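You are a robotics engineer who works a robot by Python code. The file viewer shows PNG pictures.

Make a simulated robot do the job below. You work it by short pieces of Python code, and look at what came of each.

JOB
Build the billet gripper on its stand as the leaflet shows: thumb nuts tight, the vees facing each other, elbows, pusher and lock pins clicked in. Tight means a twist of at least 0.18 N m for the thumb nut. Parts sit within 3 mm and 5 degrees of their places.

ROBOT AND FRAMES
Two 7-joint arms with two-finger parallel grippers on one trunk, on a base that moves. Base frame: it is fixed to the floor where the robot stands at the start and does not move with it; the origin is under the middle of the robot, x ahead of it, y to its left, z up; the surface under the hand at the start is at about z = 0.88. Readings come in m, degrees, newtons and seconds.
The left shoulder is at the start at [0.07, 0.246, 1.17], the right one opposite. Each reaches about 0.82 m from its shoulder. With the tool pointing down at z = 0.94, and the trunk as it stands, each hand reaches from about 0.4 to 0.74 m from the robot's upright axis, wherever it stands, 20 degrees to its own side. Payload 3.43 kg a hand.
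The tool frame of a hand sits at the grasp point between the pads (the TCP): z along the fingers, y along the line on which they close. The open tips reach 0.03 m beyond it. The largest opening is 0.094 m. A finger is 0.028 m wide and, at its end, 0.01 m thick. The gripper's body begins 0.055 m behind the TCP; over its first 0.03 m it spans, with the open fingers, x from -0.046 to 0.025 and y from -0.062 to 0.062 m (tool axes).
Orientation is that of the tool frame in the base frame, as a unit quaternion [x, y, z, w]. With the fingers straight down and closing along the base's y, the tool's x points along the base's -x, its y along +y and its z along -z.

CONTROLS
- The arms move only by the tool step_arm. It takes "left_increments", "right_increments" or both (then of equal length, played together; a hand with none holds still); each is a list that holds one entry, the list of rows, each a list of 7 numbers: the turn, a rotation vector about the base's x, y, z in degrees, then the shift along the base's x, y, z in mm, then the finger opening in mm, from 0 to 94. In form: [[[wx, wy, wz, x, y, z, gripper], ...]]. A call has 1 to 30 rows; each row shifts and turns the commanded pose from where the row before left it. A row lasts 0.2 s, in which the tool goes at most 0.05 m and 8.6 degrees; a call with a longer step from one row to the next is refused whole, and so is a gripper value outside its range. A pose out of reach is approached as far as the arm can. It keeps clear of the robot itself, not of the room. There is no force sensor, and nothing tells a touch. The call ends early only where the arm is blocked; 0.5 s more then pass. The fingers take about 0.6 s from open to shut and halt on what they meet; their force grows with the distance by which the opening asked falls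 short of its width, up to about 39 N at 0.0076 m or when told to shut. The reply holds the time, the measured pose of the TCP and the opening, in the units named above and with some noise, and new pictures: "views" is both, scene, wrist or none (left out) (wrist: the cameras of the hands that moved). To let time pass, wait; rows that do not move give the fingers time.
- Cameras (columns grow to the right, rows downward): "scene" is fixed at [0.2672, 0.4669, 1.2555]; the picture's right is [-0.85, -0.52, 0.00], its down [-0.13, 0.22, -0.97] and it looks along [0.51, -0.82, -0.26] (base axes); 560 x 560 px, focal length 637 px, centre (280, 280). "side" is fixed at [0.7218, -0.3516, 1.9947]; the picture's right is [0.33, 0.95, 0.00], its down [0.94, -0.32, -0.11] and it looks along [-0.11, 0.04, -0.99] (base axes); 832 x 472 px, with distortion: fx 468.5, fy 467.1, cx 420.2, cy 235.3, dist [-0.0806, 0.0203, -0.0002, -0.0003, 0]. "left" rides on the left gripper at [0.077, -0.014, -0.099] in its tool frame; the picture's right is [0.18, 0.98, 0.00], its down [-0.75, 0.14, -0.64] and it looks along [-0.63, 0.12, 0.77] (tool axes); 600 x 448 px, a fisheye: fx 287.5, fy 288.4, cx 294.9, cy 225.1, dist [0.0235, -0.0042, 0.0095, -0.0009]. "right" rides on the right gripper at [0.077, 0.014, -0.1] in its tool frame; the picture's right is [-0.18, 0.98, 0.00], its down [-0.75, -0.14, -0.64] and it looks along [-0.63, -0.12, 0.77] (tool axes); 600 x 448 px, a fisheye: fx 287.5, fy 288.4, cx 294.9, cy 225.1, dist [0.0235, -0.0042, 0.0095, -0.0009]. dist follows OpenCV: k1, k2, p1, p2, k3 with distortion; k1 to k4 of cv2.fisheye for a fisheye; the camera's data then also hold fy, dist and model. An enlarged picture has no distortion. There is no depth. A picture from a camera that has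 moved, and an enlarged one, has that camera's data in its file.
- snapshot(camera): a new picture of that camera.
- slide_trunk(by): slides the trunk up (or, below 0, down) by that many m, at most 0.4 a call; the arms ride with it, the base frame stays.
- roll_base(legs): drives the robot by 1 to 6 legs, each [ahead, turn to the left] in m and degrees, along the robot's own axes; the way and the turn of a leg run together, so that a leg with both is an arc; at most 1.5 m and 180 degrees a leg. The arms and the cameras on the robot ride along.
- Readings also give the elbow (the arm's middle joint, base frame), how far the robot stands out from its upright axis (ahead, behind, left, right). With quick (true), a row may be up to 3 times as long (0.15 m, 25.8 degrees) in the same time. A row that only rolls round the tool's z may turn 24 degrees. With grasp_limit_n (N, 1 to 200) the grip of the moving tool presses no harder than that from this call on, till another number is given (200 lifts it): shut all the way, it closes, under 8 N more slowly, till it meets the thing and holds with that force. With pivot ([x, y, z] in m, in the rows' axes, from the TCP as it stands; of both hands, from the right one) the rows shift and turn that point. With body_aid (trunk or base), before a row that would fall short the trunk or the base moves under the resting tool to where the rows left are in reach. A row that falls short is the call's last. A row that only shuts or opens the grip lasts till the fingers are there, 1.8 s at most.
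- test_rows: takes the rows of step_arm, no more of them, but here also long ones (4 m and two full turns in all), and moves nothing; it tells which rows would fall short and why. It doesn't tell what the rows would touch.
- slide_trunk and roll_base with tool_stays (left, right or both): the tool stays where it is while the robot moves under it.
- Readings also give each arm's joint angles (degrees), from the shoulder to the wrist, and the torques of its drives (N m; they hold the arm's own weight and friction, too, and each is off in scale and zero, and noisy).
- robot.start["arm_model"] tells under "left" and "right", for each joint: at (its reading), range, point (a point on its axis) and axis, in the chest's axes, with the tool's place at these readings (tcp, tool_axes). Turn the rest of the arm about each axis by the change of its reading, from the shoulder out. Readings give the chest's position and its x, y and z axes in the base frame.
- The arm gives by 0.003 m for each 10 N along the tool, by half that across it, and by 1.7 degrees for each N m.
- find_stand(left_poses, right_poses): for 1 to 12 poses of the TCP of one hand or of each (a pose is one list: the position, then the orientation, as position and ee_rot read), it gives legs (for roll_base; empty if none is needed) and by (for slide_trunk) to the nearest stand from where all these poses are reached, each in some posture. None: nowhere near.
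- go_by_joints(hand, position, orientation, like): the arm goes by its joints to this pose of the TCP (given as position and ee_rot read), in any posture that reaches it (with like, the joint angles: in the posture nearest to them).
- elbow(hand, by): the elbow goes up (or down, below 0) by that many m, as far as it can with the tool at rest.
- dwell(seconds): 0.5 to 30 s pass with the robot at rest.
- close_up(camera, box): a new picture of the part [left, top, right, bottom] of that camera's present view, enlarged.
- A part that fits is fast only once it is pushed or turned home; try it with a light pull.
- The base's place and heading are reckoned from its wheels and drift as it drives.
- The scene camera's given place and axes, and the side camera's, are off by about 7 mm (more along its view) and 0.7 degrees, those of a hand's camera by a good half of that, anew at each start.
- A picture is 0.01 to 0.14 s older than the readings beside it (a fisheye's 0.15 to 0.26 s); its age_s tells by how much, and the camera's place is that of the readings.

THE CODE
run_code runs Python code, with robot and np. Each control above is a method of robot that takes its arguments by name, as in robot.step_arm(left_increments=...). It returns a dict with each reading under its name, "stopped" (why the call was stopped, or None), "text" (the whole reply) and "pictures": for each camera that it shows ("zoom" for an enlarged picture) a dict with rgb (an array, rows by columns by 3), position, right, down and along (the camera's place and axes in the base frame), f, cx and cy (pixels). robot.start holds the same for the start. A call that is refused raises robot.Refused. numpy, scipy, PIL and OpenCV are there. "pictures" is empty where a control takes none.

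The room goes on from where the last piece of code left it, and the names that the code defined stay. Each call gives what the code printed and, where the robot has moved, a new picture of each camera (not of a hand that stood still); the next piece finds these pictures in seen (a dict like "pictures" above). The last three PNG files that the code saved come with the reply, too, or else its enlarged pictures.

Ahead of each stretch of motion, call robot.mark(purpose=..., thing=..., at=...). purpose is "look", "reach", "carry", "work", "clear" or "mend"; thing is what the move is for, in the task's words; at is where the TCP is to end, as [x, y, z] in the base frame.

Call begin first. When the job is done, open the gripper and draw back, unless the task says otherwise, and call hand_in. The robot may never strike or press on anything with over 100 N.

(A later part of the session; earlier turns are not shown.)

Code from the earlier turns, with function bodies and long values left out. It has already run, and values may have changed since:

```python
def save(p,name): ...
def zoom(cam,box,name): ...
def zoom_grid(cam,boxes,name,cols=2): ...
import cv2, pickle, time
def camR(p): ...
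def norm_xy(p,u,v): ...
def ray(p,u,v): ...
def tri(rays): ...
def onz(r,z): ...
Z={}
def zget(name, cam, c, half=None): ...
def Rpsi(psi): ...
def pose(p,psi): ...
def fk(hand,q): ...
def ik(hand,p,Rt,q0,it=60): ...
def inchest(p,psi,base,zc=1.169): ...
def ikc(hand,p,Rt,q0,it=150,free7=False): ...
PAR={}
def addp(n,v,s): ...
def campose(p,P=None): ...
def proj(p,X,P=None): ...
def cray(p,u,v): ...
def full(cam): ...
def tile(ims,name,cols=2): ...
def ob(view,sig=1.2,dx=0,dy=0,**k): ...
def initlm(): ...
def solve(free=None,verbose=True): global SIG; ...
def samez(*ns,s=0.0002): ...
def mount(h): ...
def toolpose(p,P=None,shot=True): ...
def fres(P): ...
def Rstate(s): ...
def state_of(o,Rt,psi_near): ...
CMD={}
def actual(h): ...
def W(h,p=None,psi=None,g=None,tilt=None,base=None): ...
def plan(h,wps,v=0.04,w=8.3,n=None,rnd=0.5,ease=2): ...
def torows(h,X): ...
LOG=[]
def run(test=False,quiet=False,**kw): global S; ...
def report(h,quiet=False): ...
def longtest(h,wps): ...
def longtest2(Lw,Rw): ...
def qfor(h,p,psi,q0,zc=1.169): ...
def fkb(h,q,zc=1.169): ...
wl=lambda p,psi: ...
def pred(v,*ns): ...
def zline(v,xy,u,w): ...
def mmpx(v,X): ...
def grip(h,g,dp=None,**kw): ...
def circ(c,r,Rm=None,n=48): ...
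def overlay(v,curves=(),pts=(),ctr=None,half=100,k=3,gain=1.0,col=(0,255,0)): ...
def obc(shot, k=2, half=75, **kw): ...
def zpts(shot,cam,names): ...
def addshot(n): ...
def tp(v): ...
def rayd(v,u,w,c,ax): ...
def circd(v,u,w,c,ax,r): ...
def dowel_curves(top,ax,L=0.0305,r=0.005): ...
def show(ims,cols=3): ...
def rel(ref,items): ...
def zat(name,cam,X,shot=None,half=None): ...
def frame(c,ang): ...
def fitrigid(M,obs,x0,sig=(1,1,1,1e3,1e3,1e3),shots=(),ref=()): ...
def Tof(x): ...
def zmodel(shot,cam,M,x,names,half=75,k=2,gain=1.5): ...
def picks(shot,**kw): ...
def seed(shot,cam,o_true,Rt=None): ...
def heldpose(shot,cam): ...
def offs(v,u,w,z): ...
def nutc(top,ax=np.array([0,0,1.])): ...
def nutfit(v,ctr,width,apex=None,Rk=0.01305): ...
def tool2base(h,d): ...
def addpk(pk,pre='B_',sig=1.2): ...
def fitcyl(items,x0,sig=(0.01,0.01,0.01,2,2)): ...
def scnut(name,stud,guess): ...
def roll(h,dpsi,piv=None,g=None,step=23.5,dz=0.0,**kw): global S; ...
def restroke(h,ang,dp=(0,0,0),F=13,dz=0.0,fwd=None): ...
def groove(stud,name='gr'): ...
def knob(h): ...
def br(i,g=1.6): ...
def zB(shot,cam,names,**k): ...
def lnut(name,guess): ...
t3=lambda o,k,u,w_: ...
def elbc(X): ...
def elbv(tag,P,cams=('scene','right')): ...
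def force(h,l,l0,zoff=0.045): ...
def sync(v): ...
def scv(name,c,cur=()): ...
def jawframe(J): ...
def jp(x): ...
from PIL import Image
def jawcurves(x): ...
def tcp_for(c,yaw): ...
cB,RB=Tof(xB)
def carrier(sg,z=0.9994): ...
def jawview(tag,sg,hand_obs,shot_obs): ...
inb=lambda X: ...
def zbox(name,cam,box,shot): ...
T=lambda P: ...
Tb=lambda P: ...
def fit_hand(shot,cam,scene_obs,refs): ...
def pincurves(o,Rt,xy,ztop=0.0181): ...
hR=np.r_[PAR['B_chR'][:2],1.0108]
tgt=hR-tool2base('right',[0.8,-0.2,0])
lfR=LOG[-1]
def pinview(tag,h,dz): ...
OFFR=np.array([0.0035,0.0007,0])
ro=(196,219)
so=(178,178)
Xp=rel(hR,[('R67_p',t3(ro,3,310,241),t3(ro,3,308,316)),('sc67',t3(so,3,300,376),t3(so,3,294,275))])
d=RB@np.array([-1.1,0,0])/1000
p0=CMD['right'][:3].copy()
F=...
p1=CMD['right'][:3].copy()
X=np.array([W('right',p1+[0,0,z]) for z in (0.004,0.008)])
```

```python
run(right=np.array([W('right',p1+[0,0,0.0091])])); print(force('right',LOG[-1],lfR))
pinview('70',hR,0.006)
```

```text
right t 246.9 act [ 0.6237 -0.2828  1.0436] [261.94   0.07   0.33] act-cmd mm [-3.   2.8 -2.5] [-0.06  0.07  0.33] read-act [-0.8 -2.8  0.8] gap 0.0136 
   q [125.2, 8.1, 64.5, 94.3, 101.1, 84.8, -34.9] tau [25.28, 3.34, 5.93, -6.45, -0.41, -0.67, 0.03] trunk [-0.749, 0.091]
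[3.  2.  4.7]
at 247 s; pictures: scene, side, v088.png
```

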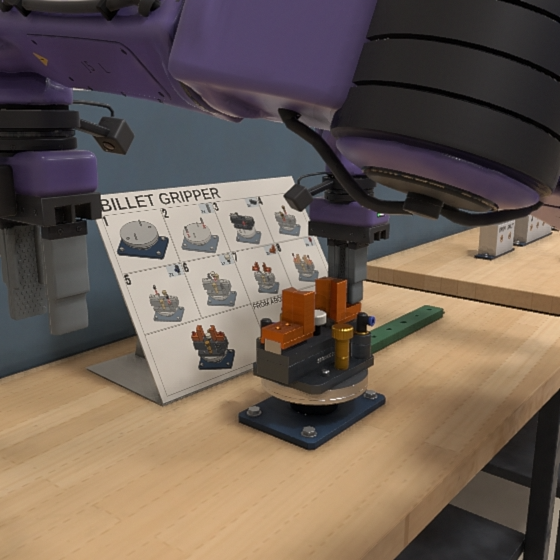

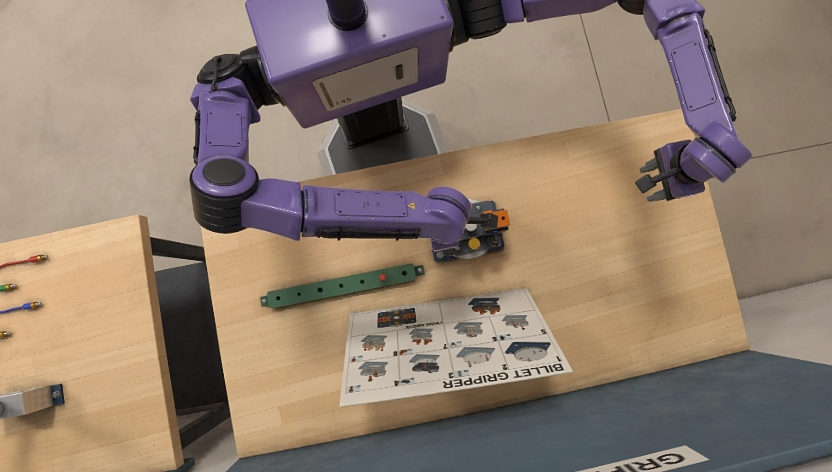

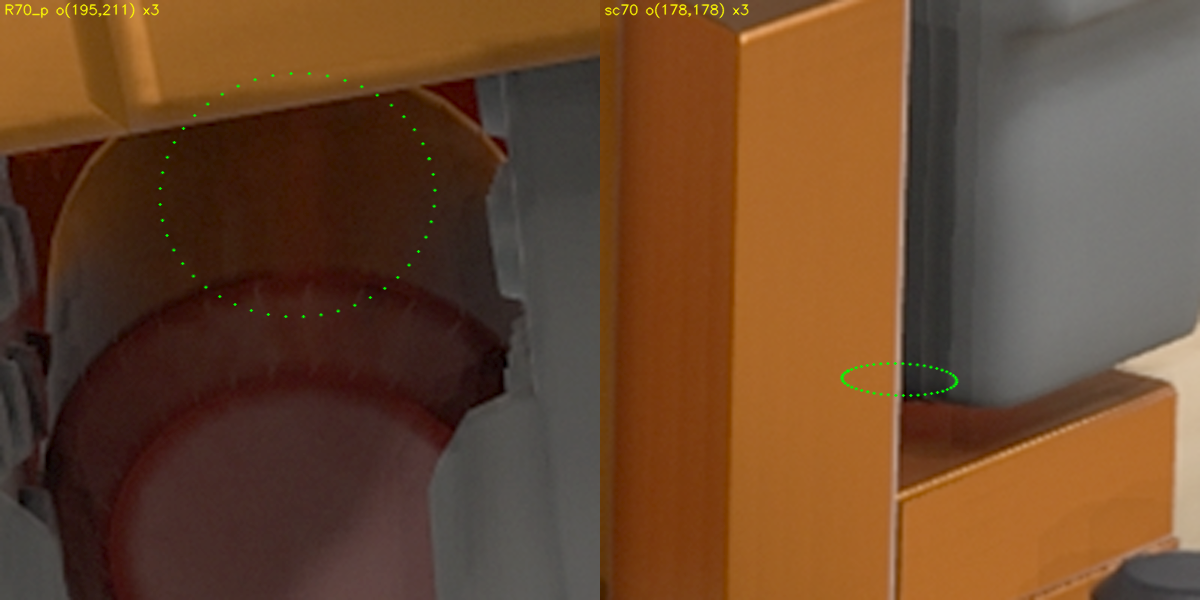

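```python
r0=CMD['right'].copy()
up=r0[:3]+[0.002,-0.008,0.026]
robot.mark(purpose='clear',thing='first lock pin',at=(up-OFFR).round(4).tolist())
X=np.array([W('right',r0[:3]+[0,0,-0.002],g=20),W('right',r0[:3]+[0,0,-0.002],g=32),W('right',r0[:3]+[0,0,0.001],g=32),W('right',r0[:3]+[0,0,0.012],g=32),W('right',up,g=32)])
run(right=X,quiet=True)
P1=PAR['pin1']
robot.mark(purpose='reach',thing='second lock pin',at=[round(P1[0],4),round(P1[1],4),0.939])
h1=np.r_[P1[:2]+[0.0025,0.0005],0.964]
XR=plan('right',[W('right',[0.648,-0.35,1.078],g=34),W('right',h1+[-0.002,0.005,0.05],g=34),W('right',h1,g=34)],v=0.035,rnd=0.8)
print(XR[:,:3].round(3))
run(right=XR)
seed('R71','right',CMD['right'][:3]-[0.0025,0.0005,0])
zat('R71_p','right',P1-[0,0,0.01],'R71')
zat('sc71','scene',hR+[0,0,0.006])
show([overlay('R71_p',[circ(P1,0.0055),circ(P1-[0,0,0.0022],0.0075),circ(np.r_[P1[:2],0.8966],0.0045)],ctr=P1-[0,0,0.01],half=150,k=2,gain=1.4),overlay('sc71',[circ(hR,0.0075),circ(hR+[0,0,0.0142],0.0055)],ctr=hR+[0,0,0.006],half=100,k=3,gain=1.5)],2)
```

```text
[[ 0.632 -0.303  1.073]
 [ 0.639 -0.322  1.075]
 [ 0.648 -0.35   1.073]
 [ 0.656 -0.374  1.058]
 [ 0.663 -0.397  1.04 ]
 [ 0.671 -0.418  1.02 ]
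 [ 0.674 -0.43   0.994]
 [ 0.675 -0.432  0.974]
 [ 0.676 -0.433  0.964]]
right t 250.7 act [ 0.6726 -0.4308  0.9651] [261.97   0.28  -0.08] act-cmd mm [-3.1  1.9  1.1] [-0.03  0.28 -0.08] read-act [ 0.  -0.6 -0.6] gap 0.0333 
   q [120.9, 27.7, 51.6, 102.6, 93.1, 75.3, -43.6] tau [21.92, -0.28, 4.97, -2.26, -0.03, -0.17, 0.07] trunk [-0.749, 0.091]
at 251 s; pictures: scene, right, side, v089.png
```

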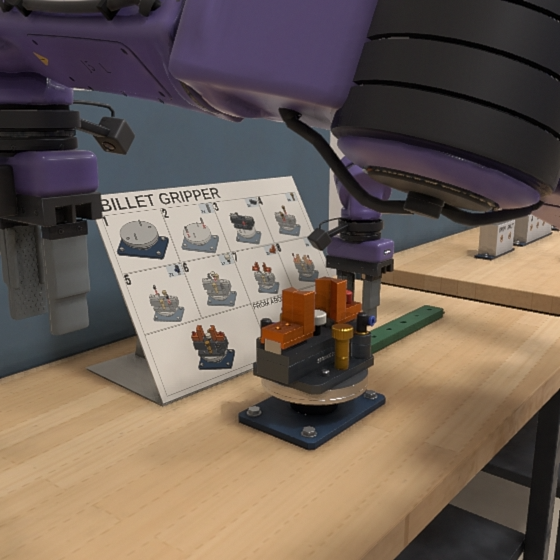

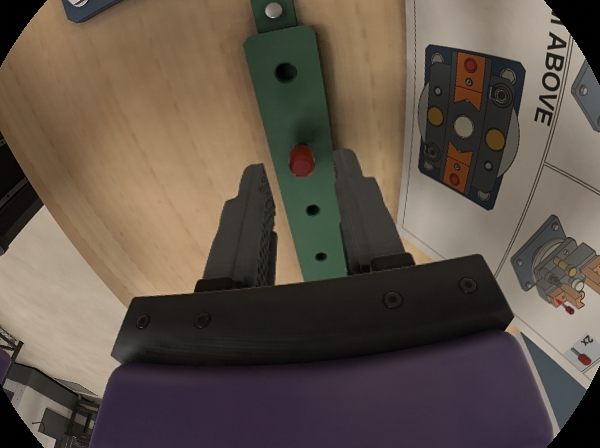

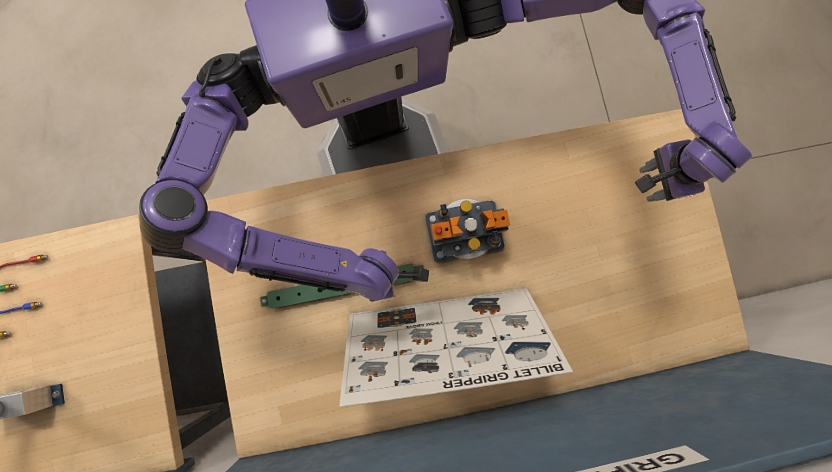

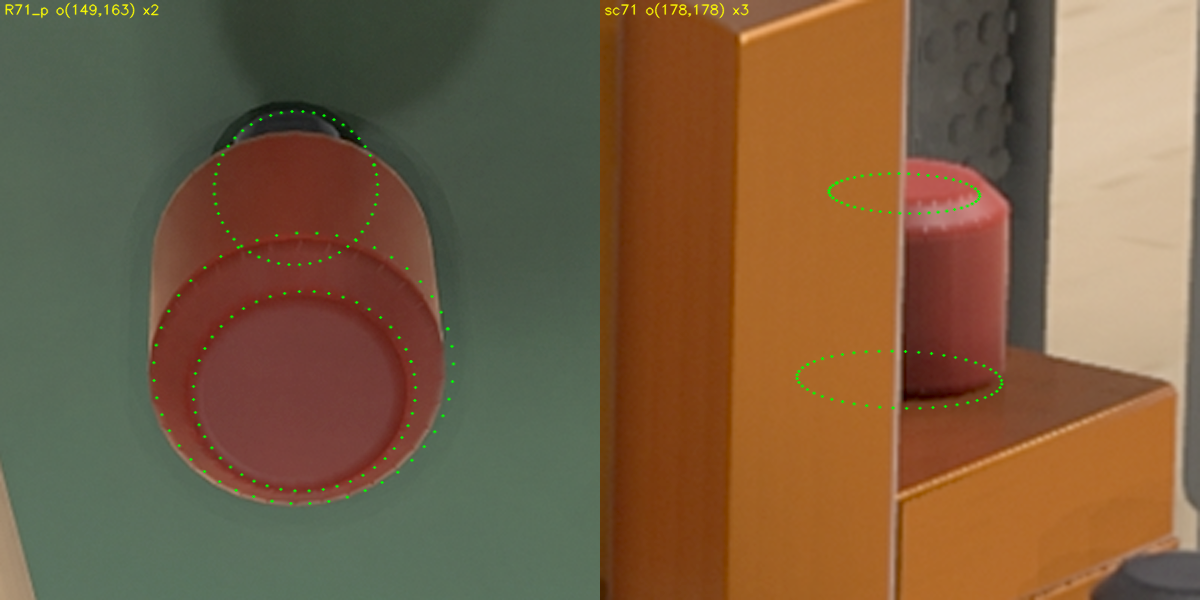

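```python
dp=offs('R71_p',*t3((149,163),2,301,395),0.920)
o,Rt=toolpose(Z['R71_p']); dt=Rt.T@dp*1000
dR=tool2base('right',[dt[0]-1.0,dt[1]+0.4,0]); print(dR*1000)
r0=CMD['right'][:3].copy()
XR=plan('right',[W('right',r0+dR+[0,0,-0.012],g=31),W('right',r0+dR+[0,0,-0.0247],g=26)],v=0.015)
run(right=XR); lf=LOG[-1]
grip('right',0); print(force('right',LOG[-1],lf))
seed('R72','right',CMD['right'][:3]-[0.0025,0.0005,0]); o=CMD['right'][:3]-[0.0025,0.0005,0]
zat('R72_p','right',o-[0,0,0.035],'R72'); ot,Rt=toolpose(Z['R72_p'])
Image.fromarray(overlay('R72_p',pincurves(ot,Rt,(0.3,-0.4)),ctr=o-[0,0,0.035],half=180,k=3,gain=1.5)).save('a1.png')
```

```text
R71_p offset base mm [-0.2 -0.2  0. ] tool [-0.2 -0.2 -0. ] tool z 0.964 mm/px 0.099
[ 0.0253 -1.2485  0.    ]
right t 252.4 act [ 0.6742 -0.4327  0.9392] [261.98   0.16   0.01] act-cmd mm [-1.4  1.2 -0.1] [-0.02  0.16  0.01] read-act [-2.2 -1.7  1.2] gap 0.026 
   q [118.0, 27.2, 50.6, 102.1, 91.6, 72.5, -42.0] tau [22.5, -0.35, 5.15, -2.58, 0.04, 0.0, 0.05] trunk [-0.749, 0.091]
right t 253.0 act [ 0.6744 -0.4326  0.9392] [261.98   0.14   0.02] act-cmd mm [-1.3  1.3 -0.1] [-0.02  0.14  0.02] read-act [-2.3 -1.7  1.3] gap 0.0137 
   q [118.0, 27.1, 50.6, 102.0, 91.7, 72.6, -42.0] tau [22.62, -0.57, 5.23, -2.32, 0.04, -0.03, 0.03] trunk [-0.749, 0.091]
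[ 0.   0.2 -0.1]
at 253 s; pictures: scene, right, side, a1.png
```

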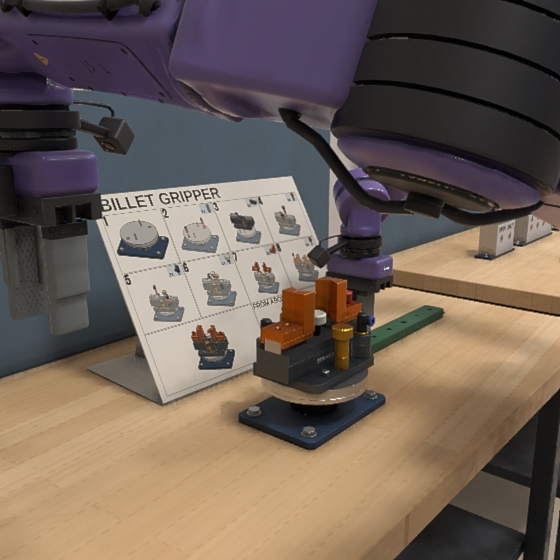

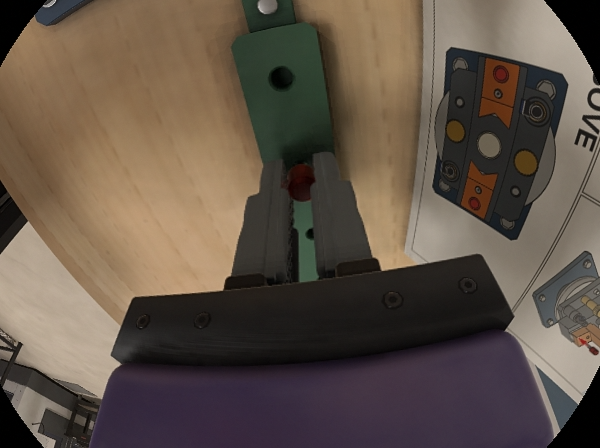

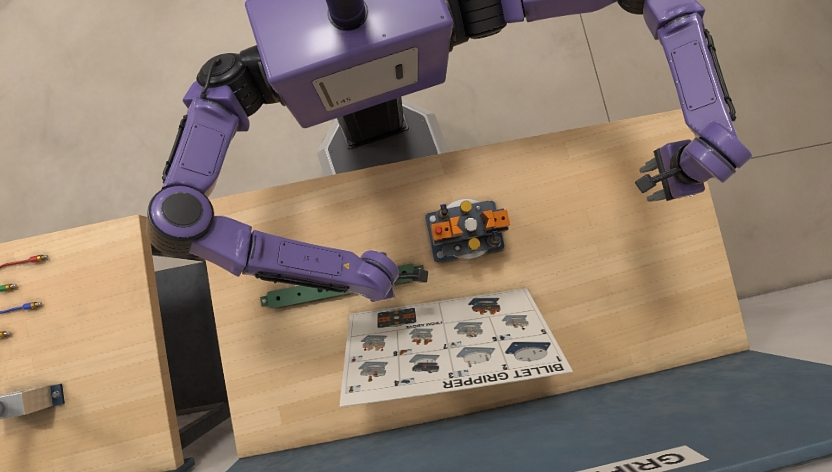

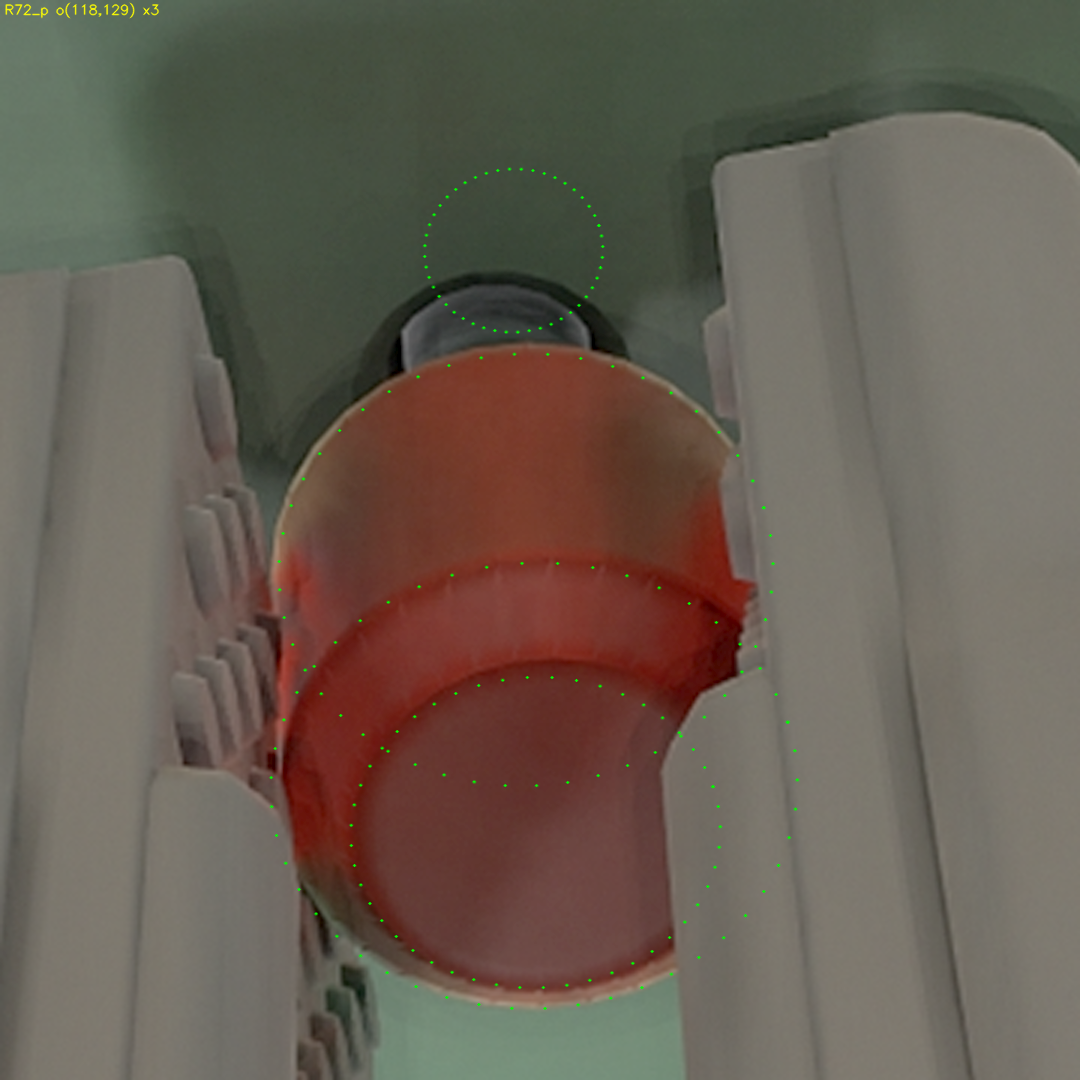

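```python
hL=PAR['JL_ho'].copy(); hL[:2]+=[-0.0002,0.0002]
tgt=hL-tool2base('right',[0.8,-0.3,0]); tgt[2]=1.0431
OFFR=np.array([0.0043,0.0003,0])
hov=np.r_[tgt[:2]+OFFR[:2],1.072]
r0=CMD['right'][:3].copy()
XR=plan('right',[W('right',r0+[0,0,0.055]),W('right',[0.668,-0.37,1.122]),W('right',np.r_[hov[:2],1.122]),W('right',hov)],v=0.033,rnd=0.6)
print(XR[:,:3].round(3))
t=robot.test_rows(right_increments=[torows('right',XR)])['text']; print(t)
if t.startswith('every row'):
    robot.mark(purpose='carry',thing='second lock pin',at=tgt.round(4).tolist())
    run(right=XR); lfR=LOG[-1]
    pinview('73',hL,0.006)
    o=CMD['right'][:3]-OFFR; zat('R73_q','right',o-[0,0,0.035],'R73'); ot,Rt=toolpose(Z['R73_q'])
    Image.fromarray(overlay('R73_q',pincurves(ot,Rt,(0.3,-0.4)),ctr=o-[0,0,0.035],half=180,k=2,gain=1.5)).save('a1.png')
```

```text
[[ 0.676 -0.434  0.95 ]
 [ 0.676 -0.434  0.971]
 [ 0.675 -0.429  1.001]
 [ 0.674 -0.416  1.03 ]
 [ 0.672 -0.402  1.058]
 [ 0.67  -0.388  1.086]
 [ 0.668 -0.371  1.109]
 [ 0.666 -0.347  1.12 ]
 [ 0.663 -0.316  1.122]
 [ 0.66  -0.285  1.122]
 [ 0.657 -0.253  1.122]
 [ 0.654 -0.222  1.122]
 [ 0.651 -0.191  1.122]
 [ 0.648 -0.16   1.121]
 [ 0.647 -0.147  1.103]
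 [ 0.647 -0.146  1.083]
 [ 0.647 -0.146  1.072]]
every row is in reach
right t 257.6 act [ 0.6455 -0.1448  1.0699] [261.96   0.08   0.1 ] act-cmd mm [-1.7  1.5 -2.1] [-0.04  0.08  0.1 ] read-act [ 0.9 -0.6  1.4] gap 0.0136 
   q [111.0, -17.9, 80.0, 55.0, 81.7, 107.2, -45.9] tau [21.9, 3.55, 4.52, -2.8, -0.02, -0.11, 0.09] trunk [-0.749, 0.091]
at 258 s; pictures: scene, right, side, v090.png, a1.png
```

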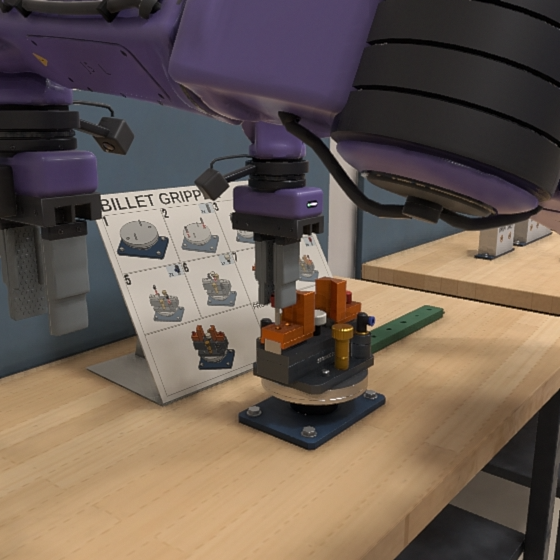

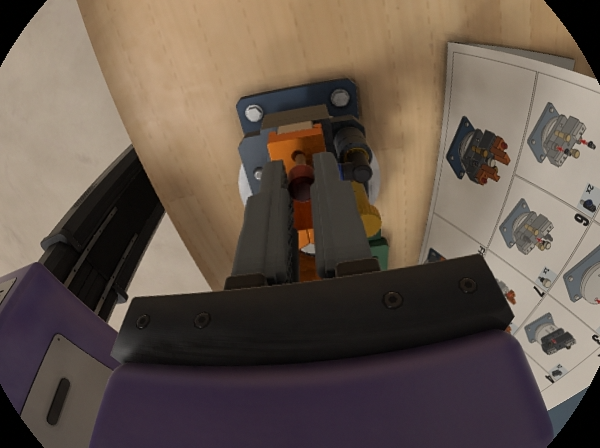

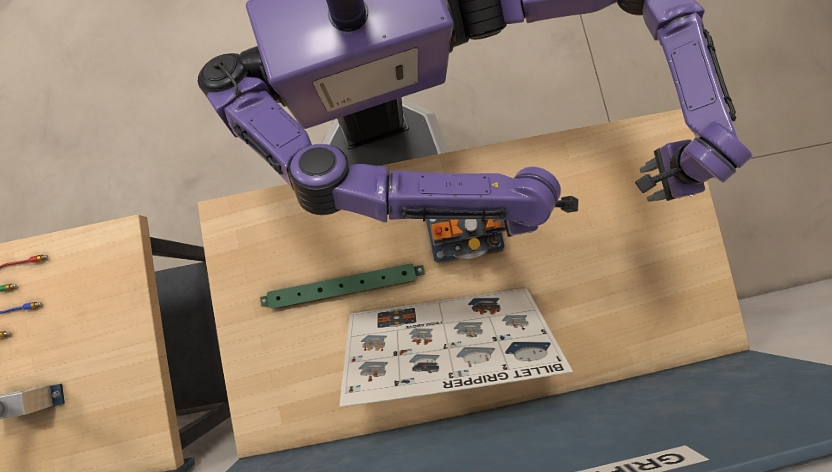

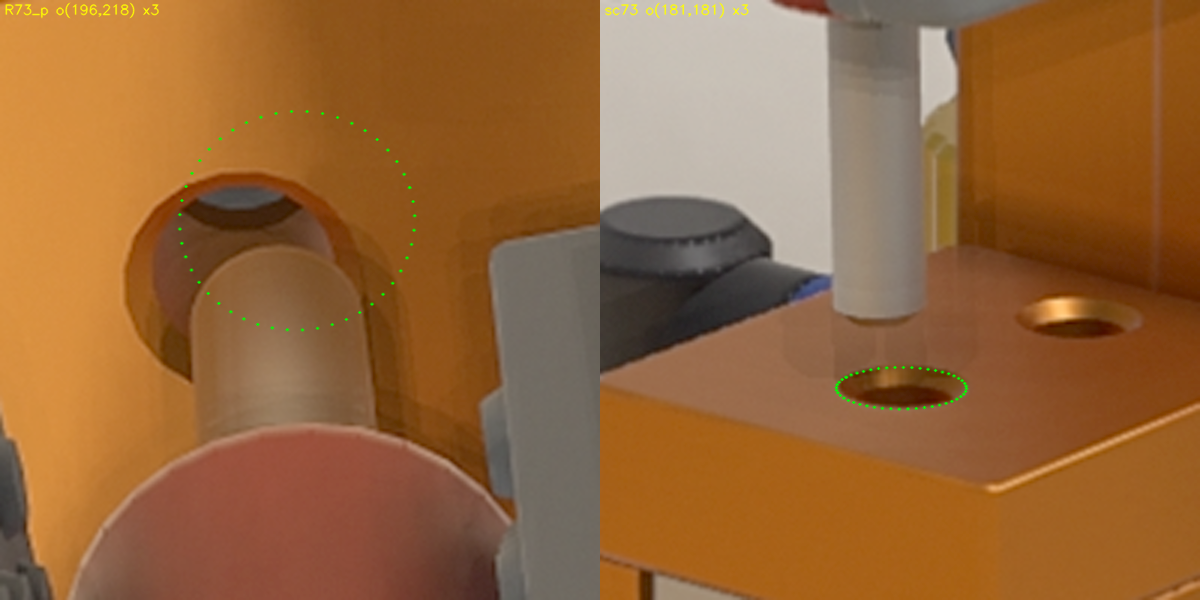

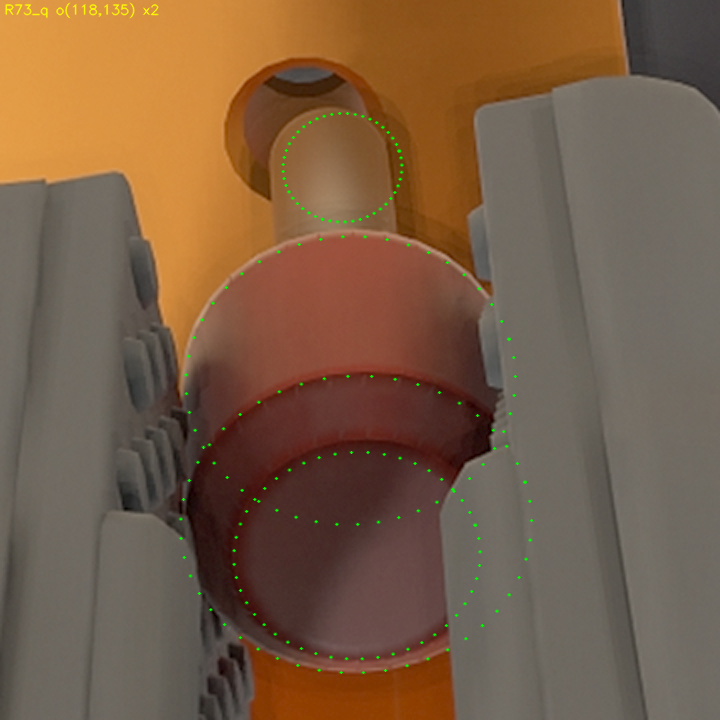

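```python
ro=(196,218); so=(181,181)
Xp=rel(hL,[('R73_p',t3(ro,3,243,282),t3(ro,3,279,328)),('sc73',t3(so,3,301,388),t3(so,3,879-600,305))])
e=(Xp-hL)@RB*1000; print('in body',e.round(2))
# lean of the shank in the scene picture
a=proj(Z['sc73'],Xp); b=proj(Z['sc73'],Xp+[0,0,0.018]); print('vertical du over 18 mm (x3 px)',((b-a)*3).round(1),'mm/px',mmpx('sc73',Xp)/3)
```

```text
rel mm [1.4 0.5 5.5] miss [0.02 0.02]
in body [ 0.69 -1.29  5.52]
vertical du over 18 mm (x3 px) [  -0.3 -267.5] mm/px 0.06444726838037665
at 258 s; pictures: none, as the robot has not moved
```

```python
d=RB@np.array([-0.7,2.4,0])/1000; tl=-1.2*RB[:2,0]
p0=CMD['right'][:3].copy()
X=np.array([W('right',p0+d*f+[0,0,-z],tilt=tl*f) for f,z in ((0.7,0.0005),(1,0.002),(1,0.005),(1,0.008),(1,0.011))])
run(right=X); F=force('right',LOG[-1],lfR); print(F)
zat('sc74a','scene',hL+[0,0,0.006])
if F[2]>-6:
    X=np.array([W('right',p0+d+[0,0,-z]) for z in (0.014,0.018,0.0215)])
    run(right=X); F=force('right',LOG[-1],lfR); print(F)
    zat('sc74b','scene',hL+[0,0,0.006])
    if F[2]>-14:
        robot.mark(purpose='work',thing='second lock pin',at=tgt.round(4).tolist())
        X=np.array([W('right',p0+d+[0,0,-z]) for z in (0.025,0.029,0.033)])
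        run(right=X); F=force('right',LOG[-1],lfR); print(F)
zat('sc74c','scene',hL+[0,0,0.006])
show([overlay(v,[circ(hL,0.0075)],ctr=hL+[0,0,0.006],half=100,k=2.5,gain=1.5) for v in ('sc74a','sc74b','sc74c') if v in Z],3)
```

```text
right t 259.0 act [ 0.6425 -0.1449  1.0645] [261.94  -0.1   -1.39] act-cmd mm [-2.2  1.8  3.5] [-0.06  0.07 -0.2 ] read-act [-1.  -1.2 -0.4] gap 0.0136 
   q [110.8, -17.2, 79.9, 57.5, 80.8, 105.5, -43.3] tau [17.3, 2.02, 3.54, -0.91, 0.36, 0.4, 0.05] trunk [-0.749, 0.091]
[-2.1 -0.9 -6.7]
at 259 s; pictures: scene, right, side, v091.png
```

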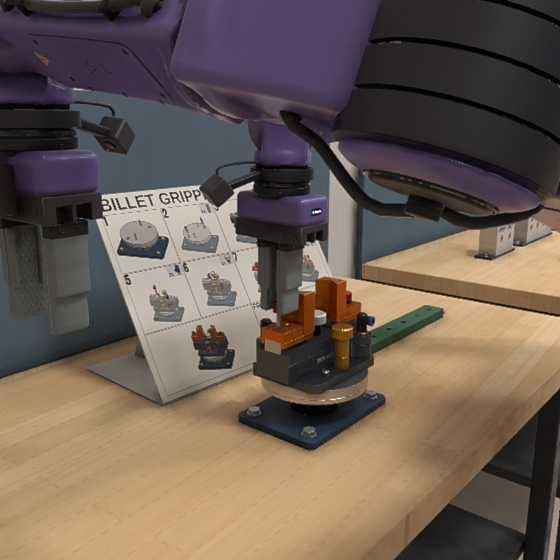

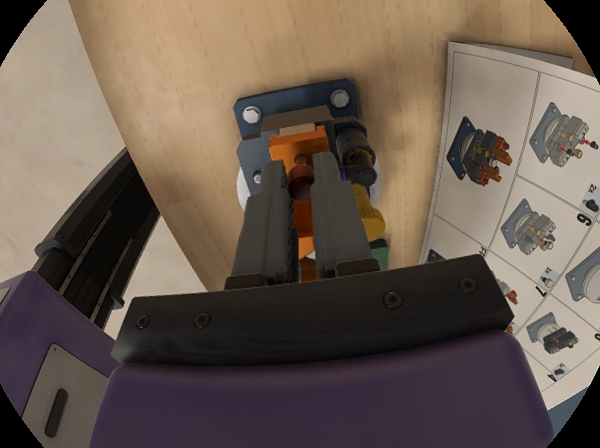

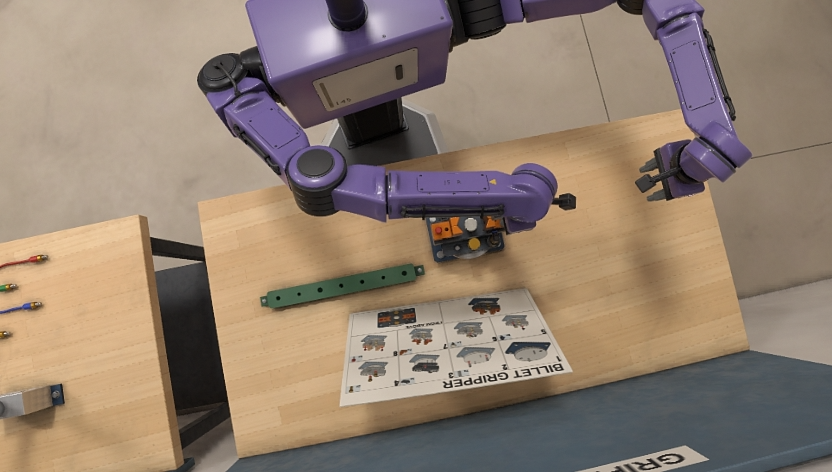

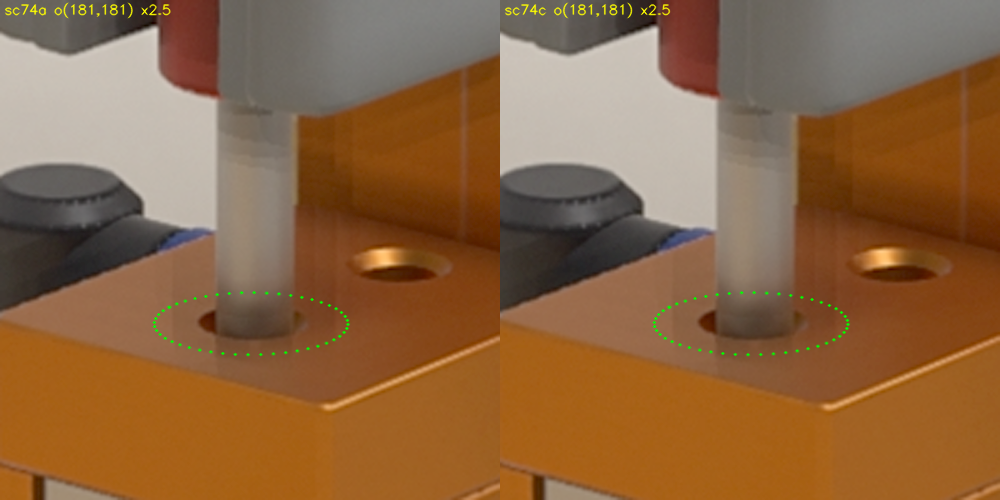

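```python
pinview('74',hL,0.006)
for l in LOG[-2:]: print({k:(np.round(v,4) if k!='h' else v) for k,v in l.items()})
print(force('right',LOG[-1],lfR,0.054))
```

```text
{'h': 'right', 't': np.float64(257.6), 'cmd': array([  0.6472,  -0.1463,   1.072 , 262.    ,   0.    ,   0.    ,   0.    ]), 'act': array([  0.6455,  -0.1448,   1.0699, 261.9585,   0.081 ,   0.1036]), 'pos': array([ 0.6464, -0.1454,  1.0713]), 'rot': array([ 0.754,  0.657,  0.001, -0.001]), 'q': array([111. , -17.9,  80. ,  55. ,  81.7, 107.2, -45.9]), 'tau': array([21.9 ,  3.55,  4.52, -2.8 , -0.02, -0.11,  0.09]), 'gap': np.float64(0.0136)}
{'h': 'right', 't': np.float64(259.0), 'cmd': array([  0.6447,  -0.1467,   1.061 , 262.    ,  -0.1673,  -1.1883,   0.    ]), 'act': array([  0.6425,  -0.1449,   1.0645, 261.9416,  -0.0958,  -1.3871]), 'pos': array([ 0.6415, -0.1461,  1.0641]), 'rot': array([0.754, 0.657, 0.009, 0.008]), 'q': array([110.8, -17.2,  79.9,  57.5,  80.8, 105.5, -43.3]), 'tau': array([17.3 ,  2.02,  3.54, -0.91,  0.36,  0.4 ,  0.05]), 'gap': np.float64(0.0136)}
[-2.1 -0.9 -6.7]
at 259 s; pictures: v092.png
```

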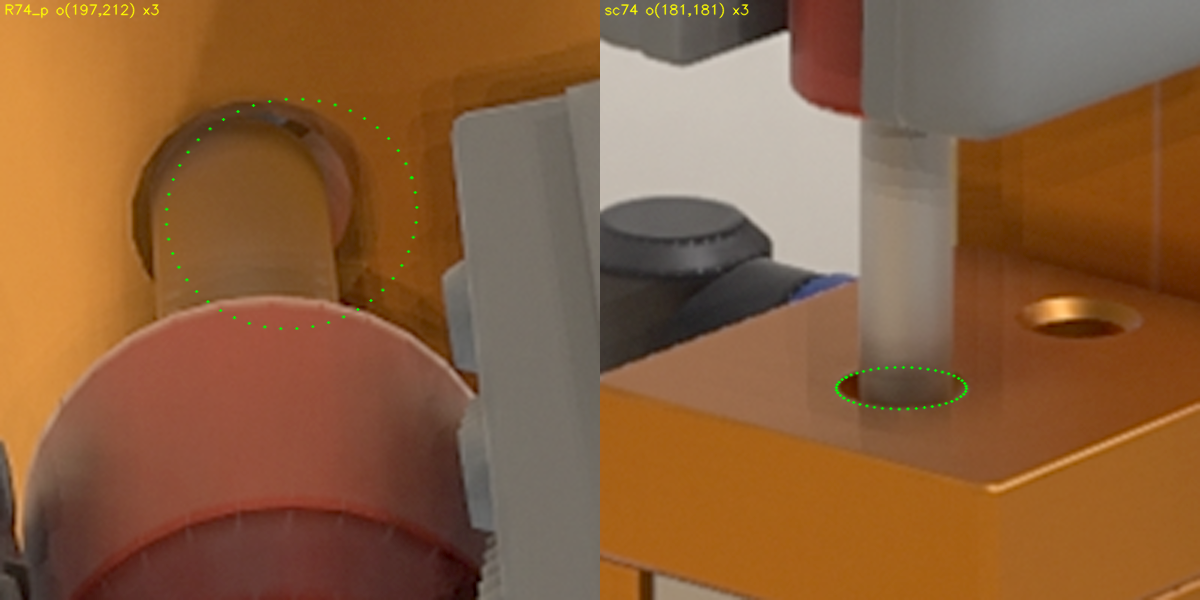

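```python
d=RB@np.array([-0.6,1.6,0])/1000
X=np.array([W('right',p0+d+[0,0,-z]) for z in (0.0105,0.012)])
run(right=X); F=force('right',LOG[-1],lfR); print(F)
zat('sc75a','scene',hL+[0,0,0.006]); V=['sc75a']
if F[2]>-5:
    X=np.array([W('right',p0+d+[0,0,-z]) for z in (0.015,0.018,0.0215)])
    run(right=X); F=force('right',LOG[-1],lfR); print(F)
    zat('sc75b','scene',hL+[0,0,0.006]); V.append('sc75b')
show([overlay(v,[circ(hL,0.0075)],ctr=hL+[0,0,0.006],half=100,k=3,gain=1.5) for v in V],2)
```

```text
right t 259.7 act [ 0.6433 -0.1444  1.0606] [262.13  -0.22  -1.16] act-cmd mm [-2.2  2.3  0.6] [ 0.13 -0.05  0.03] read-act [-0.3 -1.2 -0.1] gap 0.0136 
   q [110.4, -17.3, 79.6, 57.4, 80.8, 105.4, -43.4] tau [21.26, 2.93, 4.45, -2.27, -0.04, 0.09, 0.06] trunk [-0.749, 0.091]
[-0.5 -0.8 -0.9]
right t 260.7 act [ 0.6432 -0.1443  1.0527] [262.02  -0.1   -1.27] act-cmd mm [-2.3  2.4  2.2] [ 0.02  0.07 -0.08] read-act [-1.3 -2.2  0.2] gap 0.0136 
   q [109.6, -17.0, 79.4, 58.2, 80.5, 104.3, -42.4] tau [19.61, 2.52, 4.16, -1.59, 0.19, 0.16, 0.05] trunk [-0.749, 0.091]
[-1.2 -0.3 -3.3]
at 261 s; pictures: scene, right, side, v093.png
```

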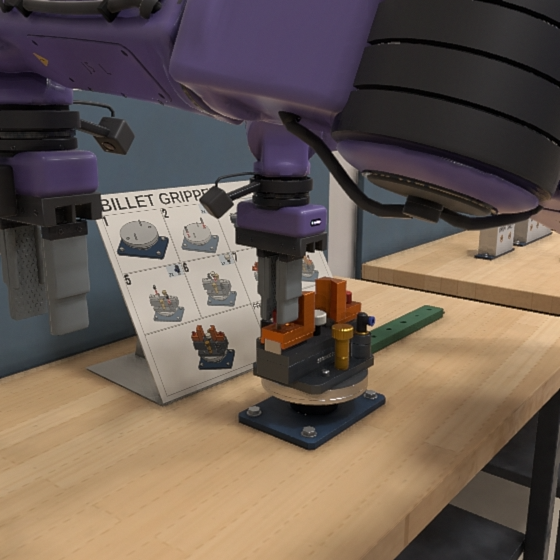

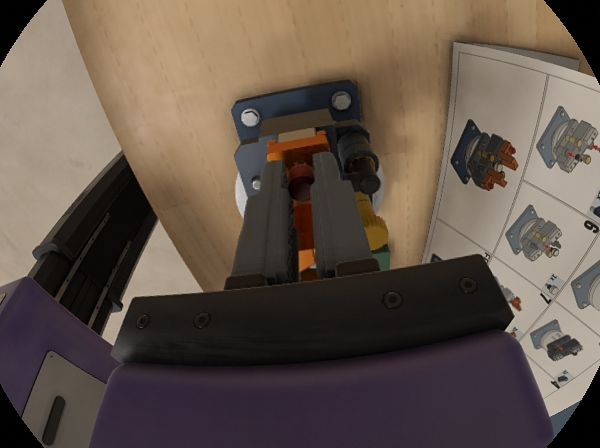

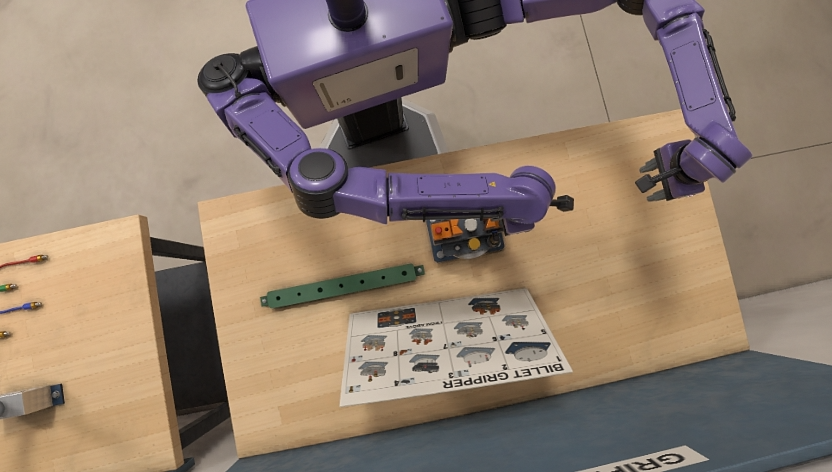

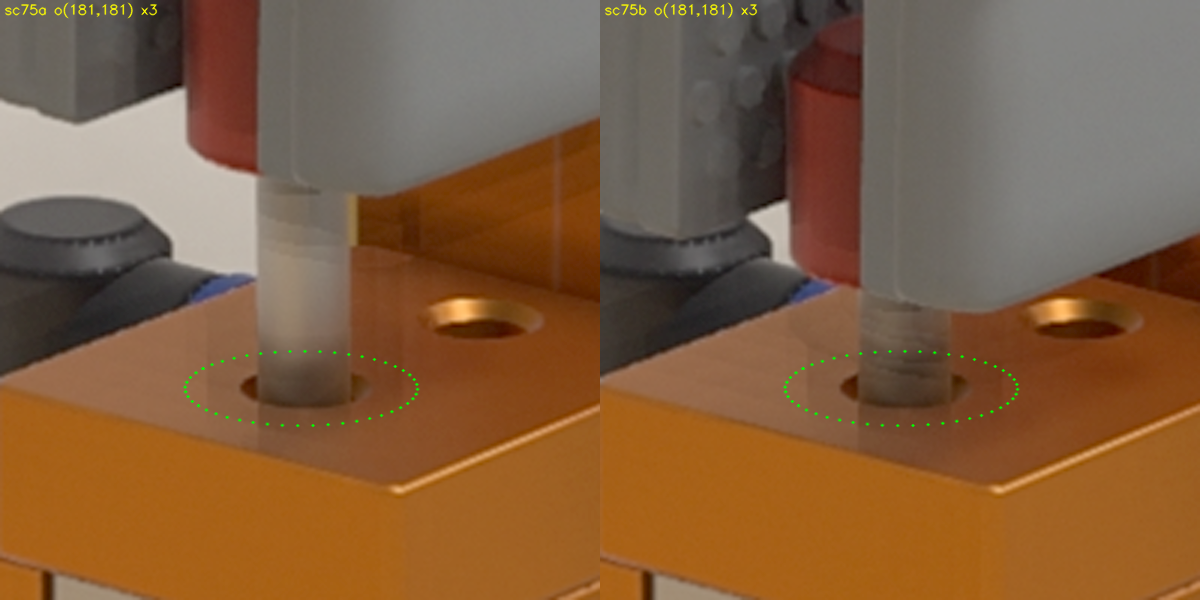

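```python
d=RB@np.array([-0.6,1.3,0])/1000
robot.mark(purpose='work',thing='second lock pin',at=tgt.round(4).tolist())
X=np.array([W('right',p0+d+[0,0,-z]) for z in (0.0245,0.028)])
run(right=X); F=force('right',LOG[-1],lfR); print(F)
zat('sc76a','scene',hL+[0,0,0.006]); V=['sc76a']
if F[2]>-13:
    X=np.array([W('right',p0+d+[0,0,-z]) for z in (0.031,0.034,0.0365)])
    run(right=X); F=force('right',LOG[-1],lfR); print(F)
    zat('sc76b','scene',hL+[0,0,0.006]); V.append('sc76b')
show([overlay(v,[circ(hL,0.0075)],ctr=hL+[0,0,0.006],half=100,k=3,gain=1.5) for v in V],2)
```

```text
right t 261.5 act [ 0.6435 -0.1452  1.0478] [261.91  -0.07  -1.24] act-cmd mm [-2.3  1.6  3.8] [-0.09  0.09 -0.05] read-act [-1.8 -1.7  1. ] gap 0.0136 
   q [109.0, -17.1, 79.2, 58.2, 80.3, 103.8, -42.2] tau [16.93, 1.47, 3.24, -1.53, 0.2, 0.03, 0.0] trunk [-0.749, 0.091]
[-1.   0.6 -8.2]
right t 262.4 act [ 0.6422 -0.1445  1.0448] [261.83   0.03  -1.31] act-cmd mm [-3.6  2.2  9.3] [-0.17  0.2  -0.12] read-act [-0.  -1.5  0.7] gap 0.0136 
   q [108.5, -17.0, 79.1, 58.4, 80.1, 103.2, -41.7] tau [11.34, 0.52, 1.73, 0.74, 0.36, 0.42, 0.05] trunk [-0.749, 0.091]
[ -2.2  -0.4 -16.6]
at 262 s; pictures: scene, right, side, v094.png
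```

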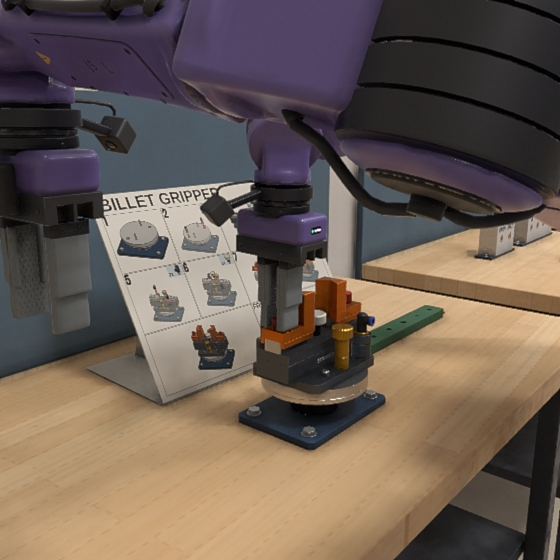

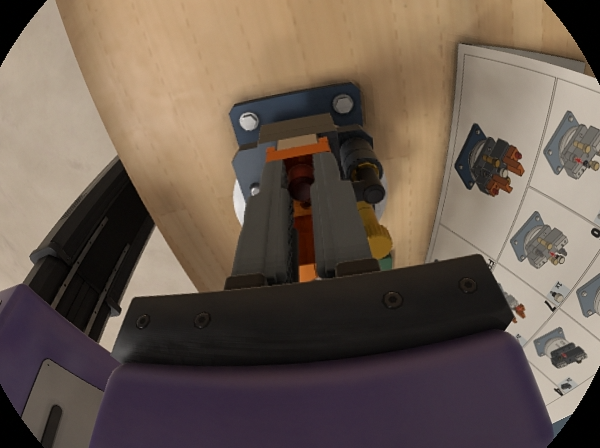

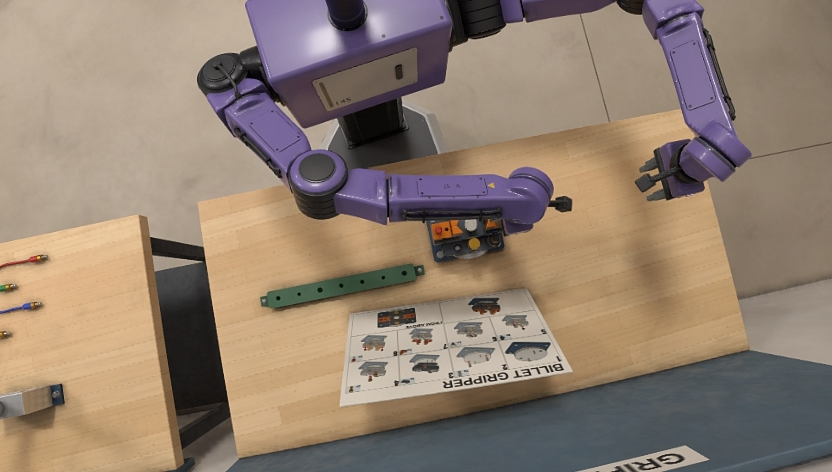

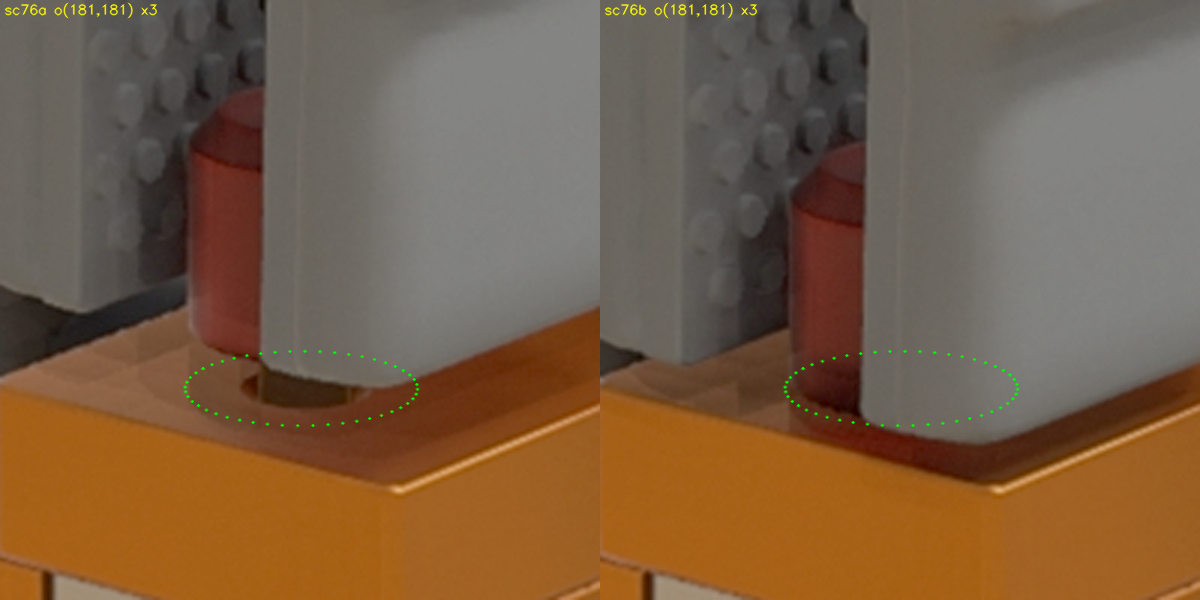

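```python
p1=CMD['right'][:3].copy()
run(right=np.array([W('right',p1+[0,0,-0.0035])])); print(force('right',LOG[-1],lfR))
zat('sc77a','scene',hL+[0,0,0.006])
def shift(a,b,box):
    l,t,r,bt=box; A=cv2.cvtColor(Z[a]['rgb'][t:bt,l:r],cv2.COLOR_RGB2GRAY).astype(np.float32); B=cv2.cvtColor(Z[b]['rgb'][t-8:bt+8,l-8:r+8],cv2.COLOR_RGB2GRAY).astype(np.float32)
    A=cv2.resize(A,None,fx=4,fy=4,interpolation=cv2.INTER_CUBIC); B=cv2.resize(B,None,fx=4,fy=4,interpolation=cv2.INTER_CUBIC)
    m=cv2.matchTemplate(B,A,cv2.TM_CCOEFF_NORMED); j,i=np.unravel_index(m.argmax(),m.shape); return np.array([i/4-8,j/4-8])*0.2, m.max()
box=(181+58,181+42,181+85,181+85)
print('head moved mm (right, down)',shift('sc76b','sc77a',box))
show([overlay(v,[circ(hL,0.0075)],ctr=hL+[0,0,0.006],half=100,k=3,gain=1.8) for v in ('sc76b','sc77a')],2)
```

```text
right t 262.9 act [ 0.643  -0.1469  1.0437] [261.79   0.19  -1.52] act-cmd mm [-2.8 -0.2 11.7] [-0.21  0.36 -0.34] read-act [-0.9  0.7  1.8] gap 0.0136 
   q [108.4, -16.9, 79.2, 58.4, 80.0, 103.0, -41.5] tau [5.77, -0.47, 0.0, 2.36, 0.56, 0.61, 0.06] trunk [-0.749, 0.091]
[ -3.   -0.4 -25.6]
head moved mm (right, down) (array([0.1, 0. ]), np.float32(0.9761185))
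at 263 s; pictures: scene, side, v095.png
```

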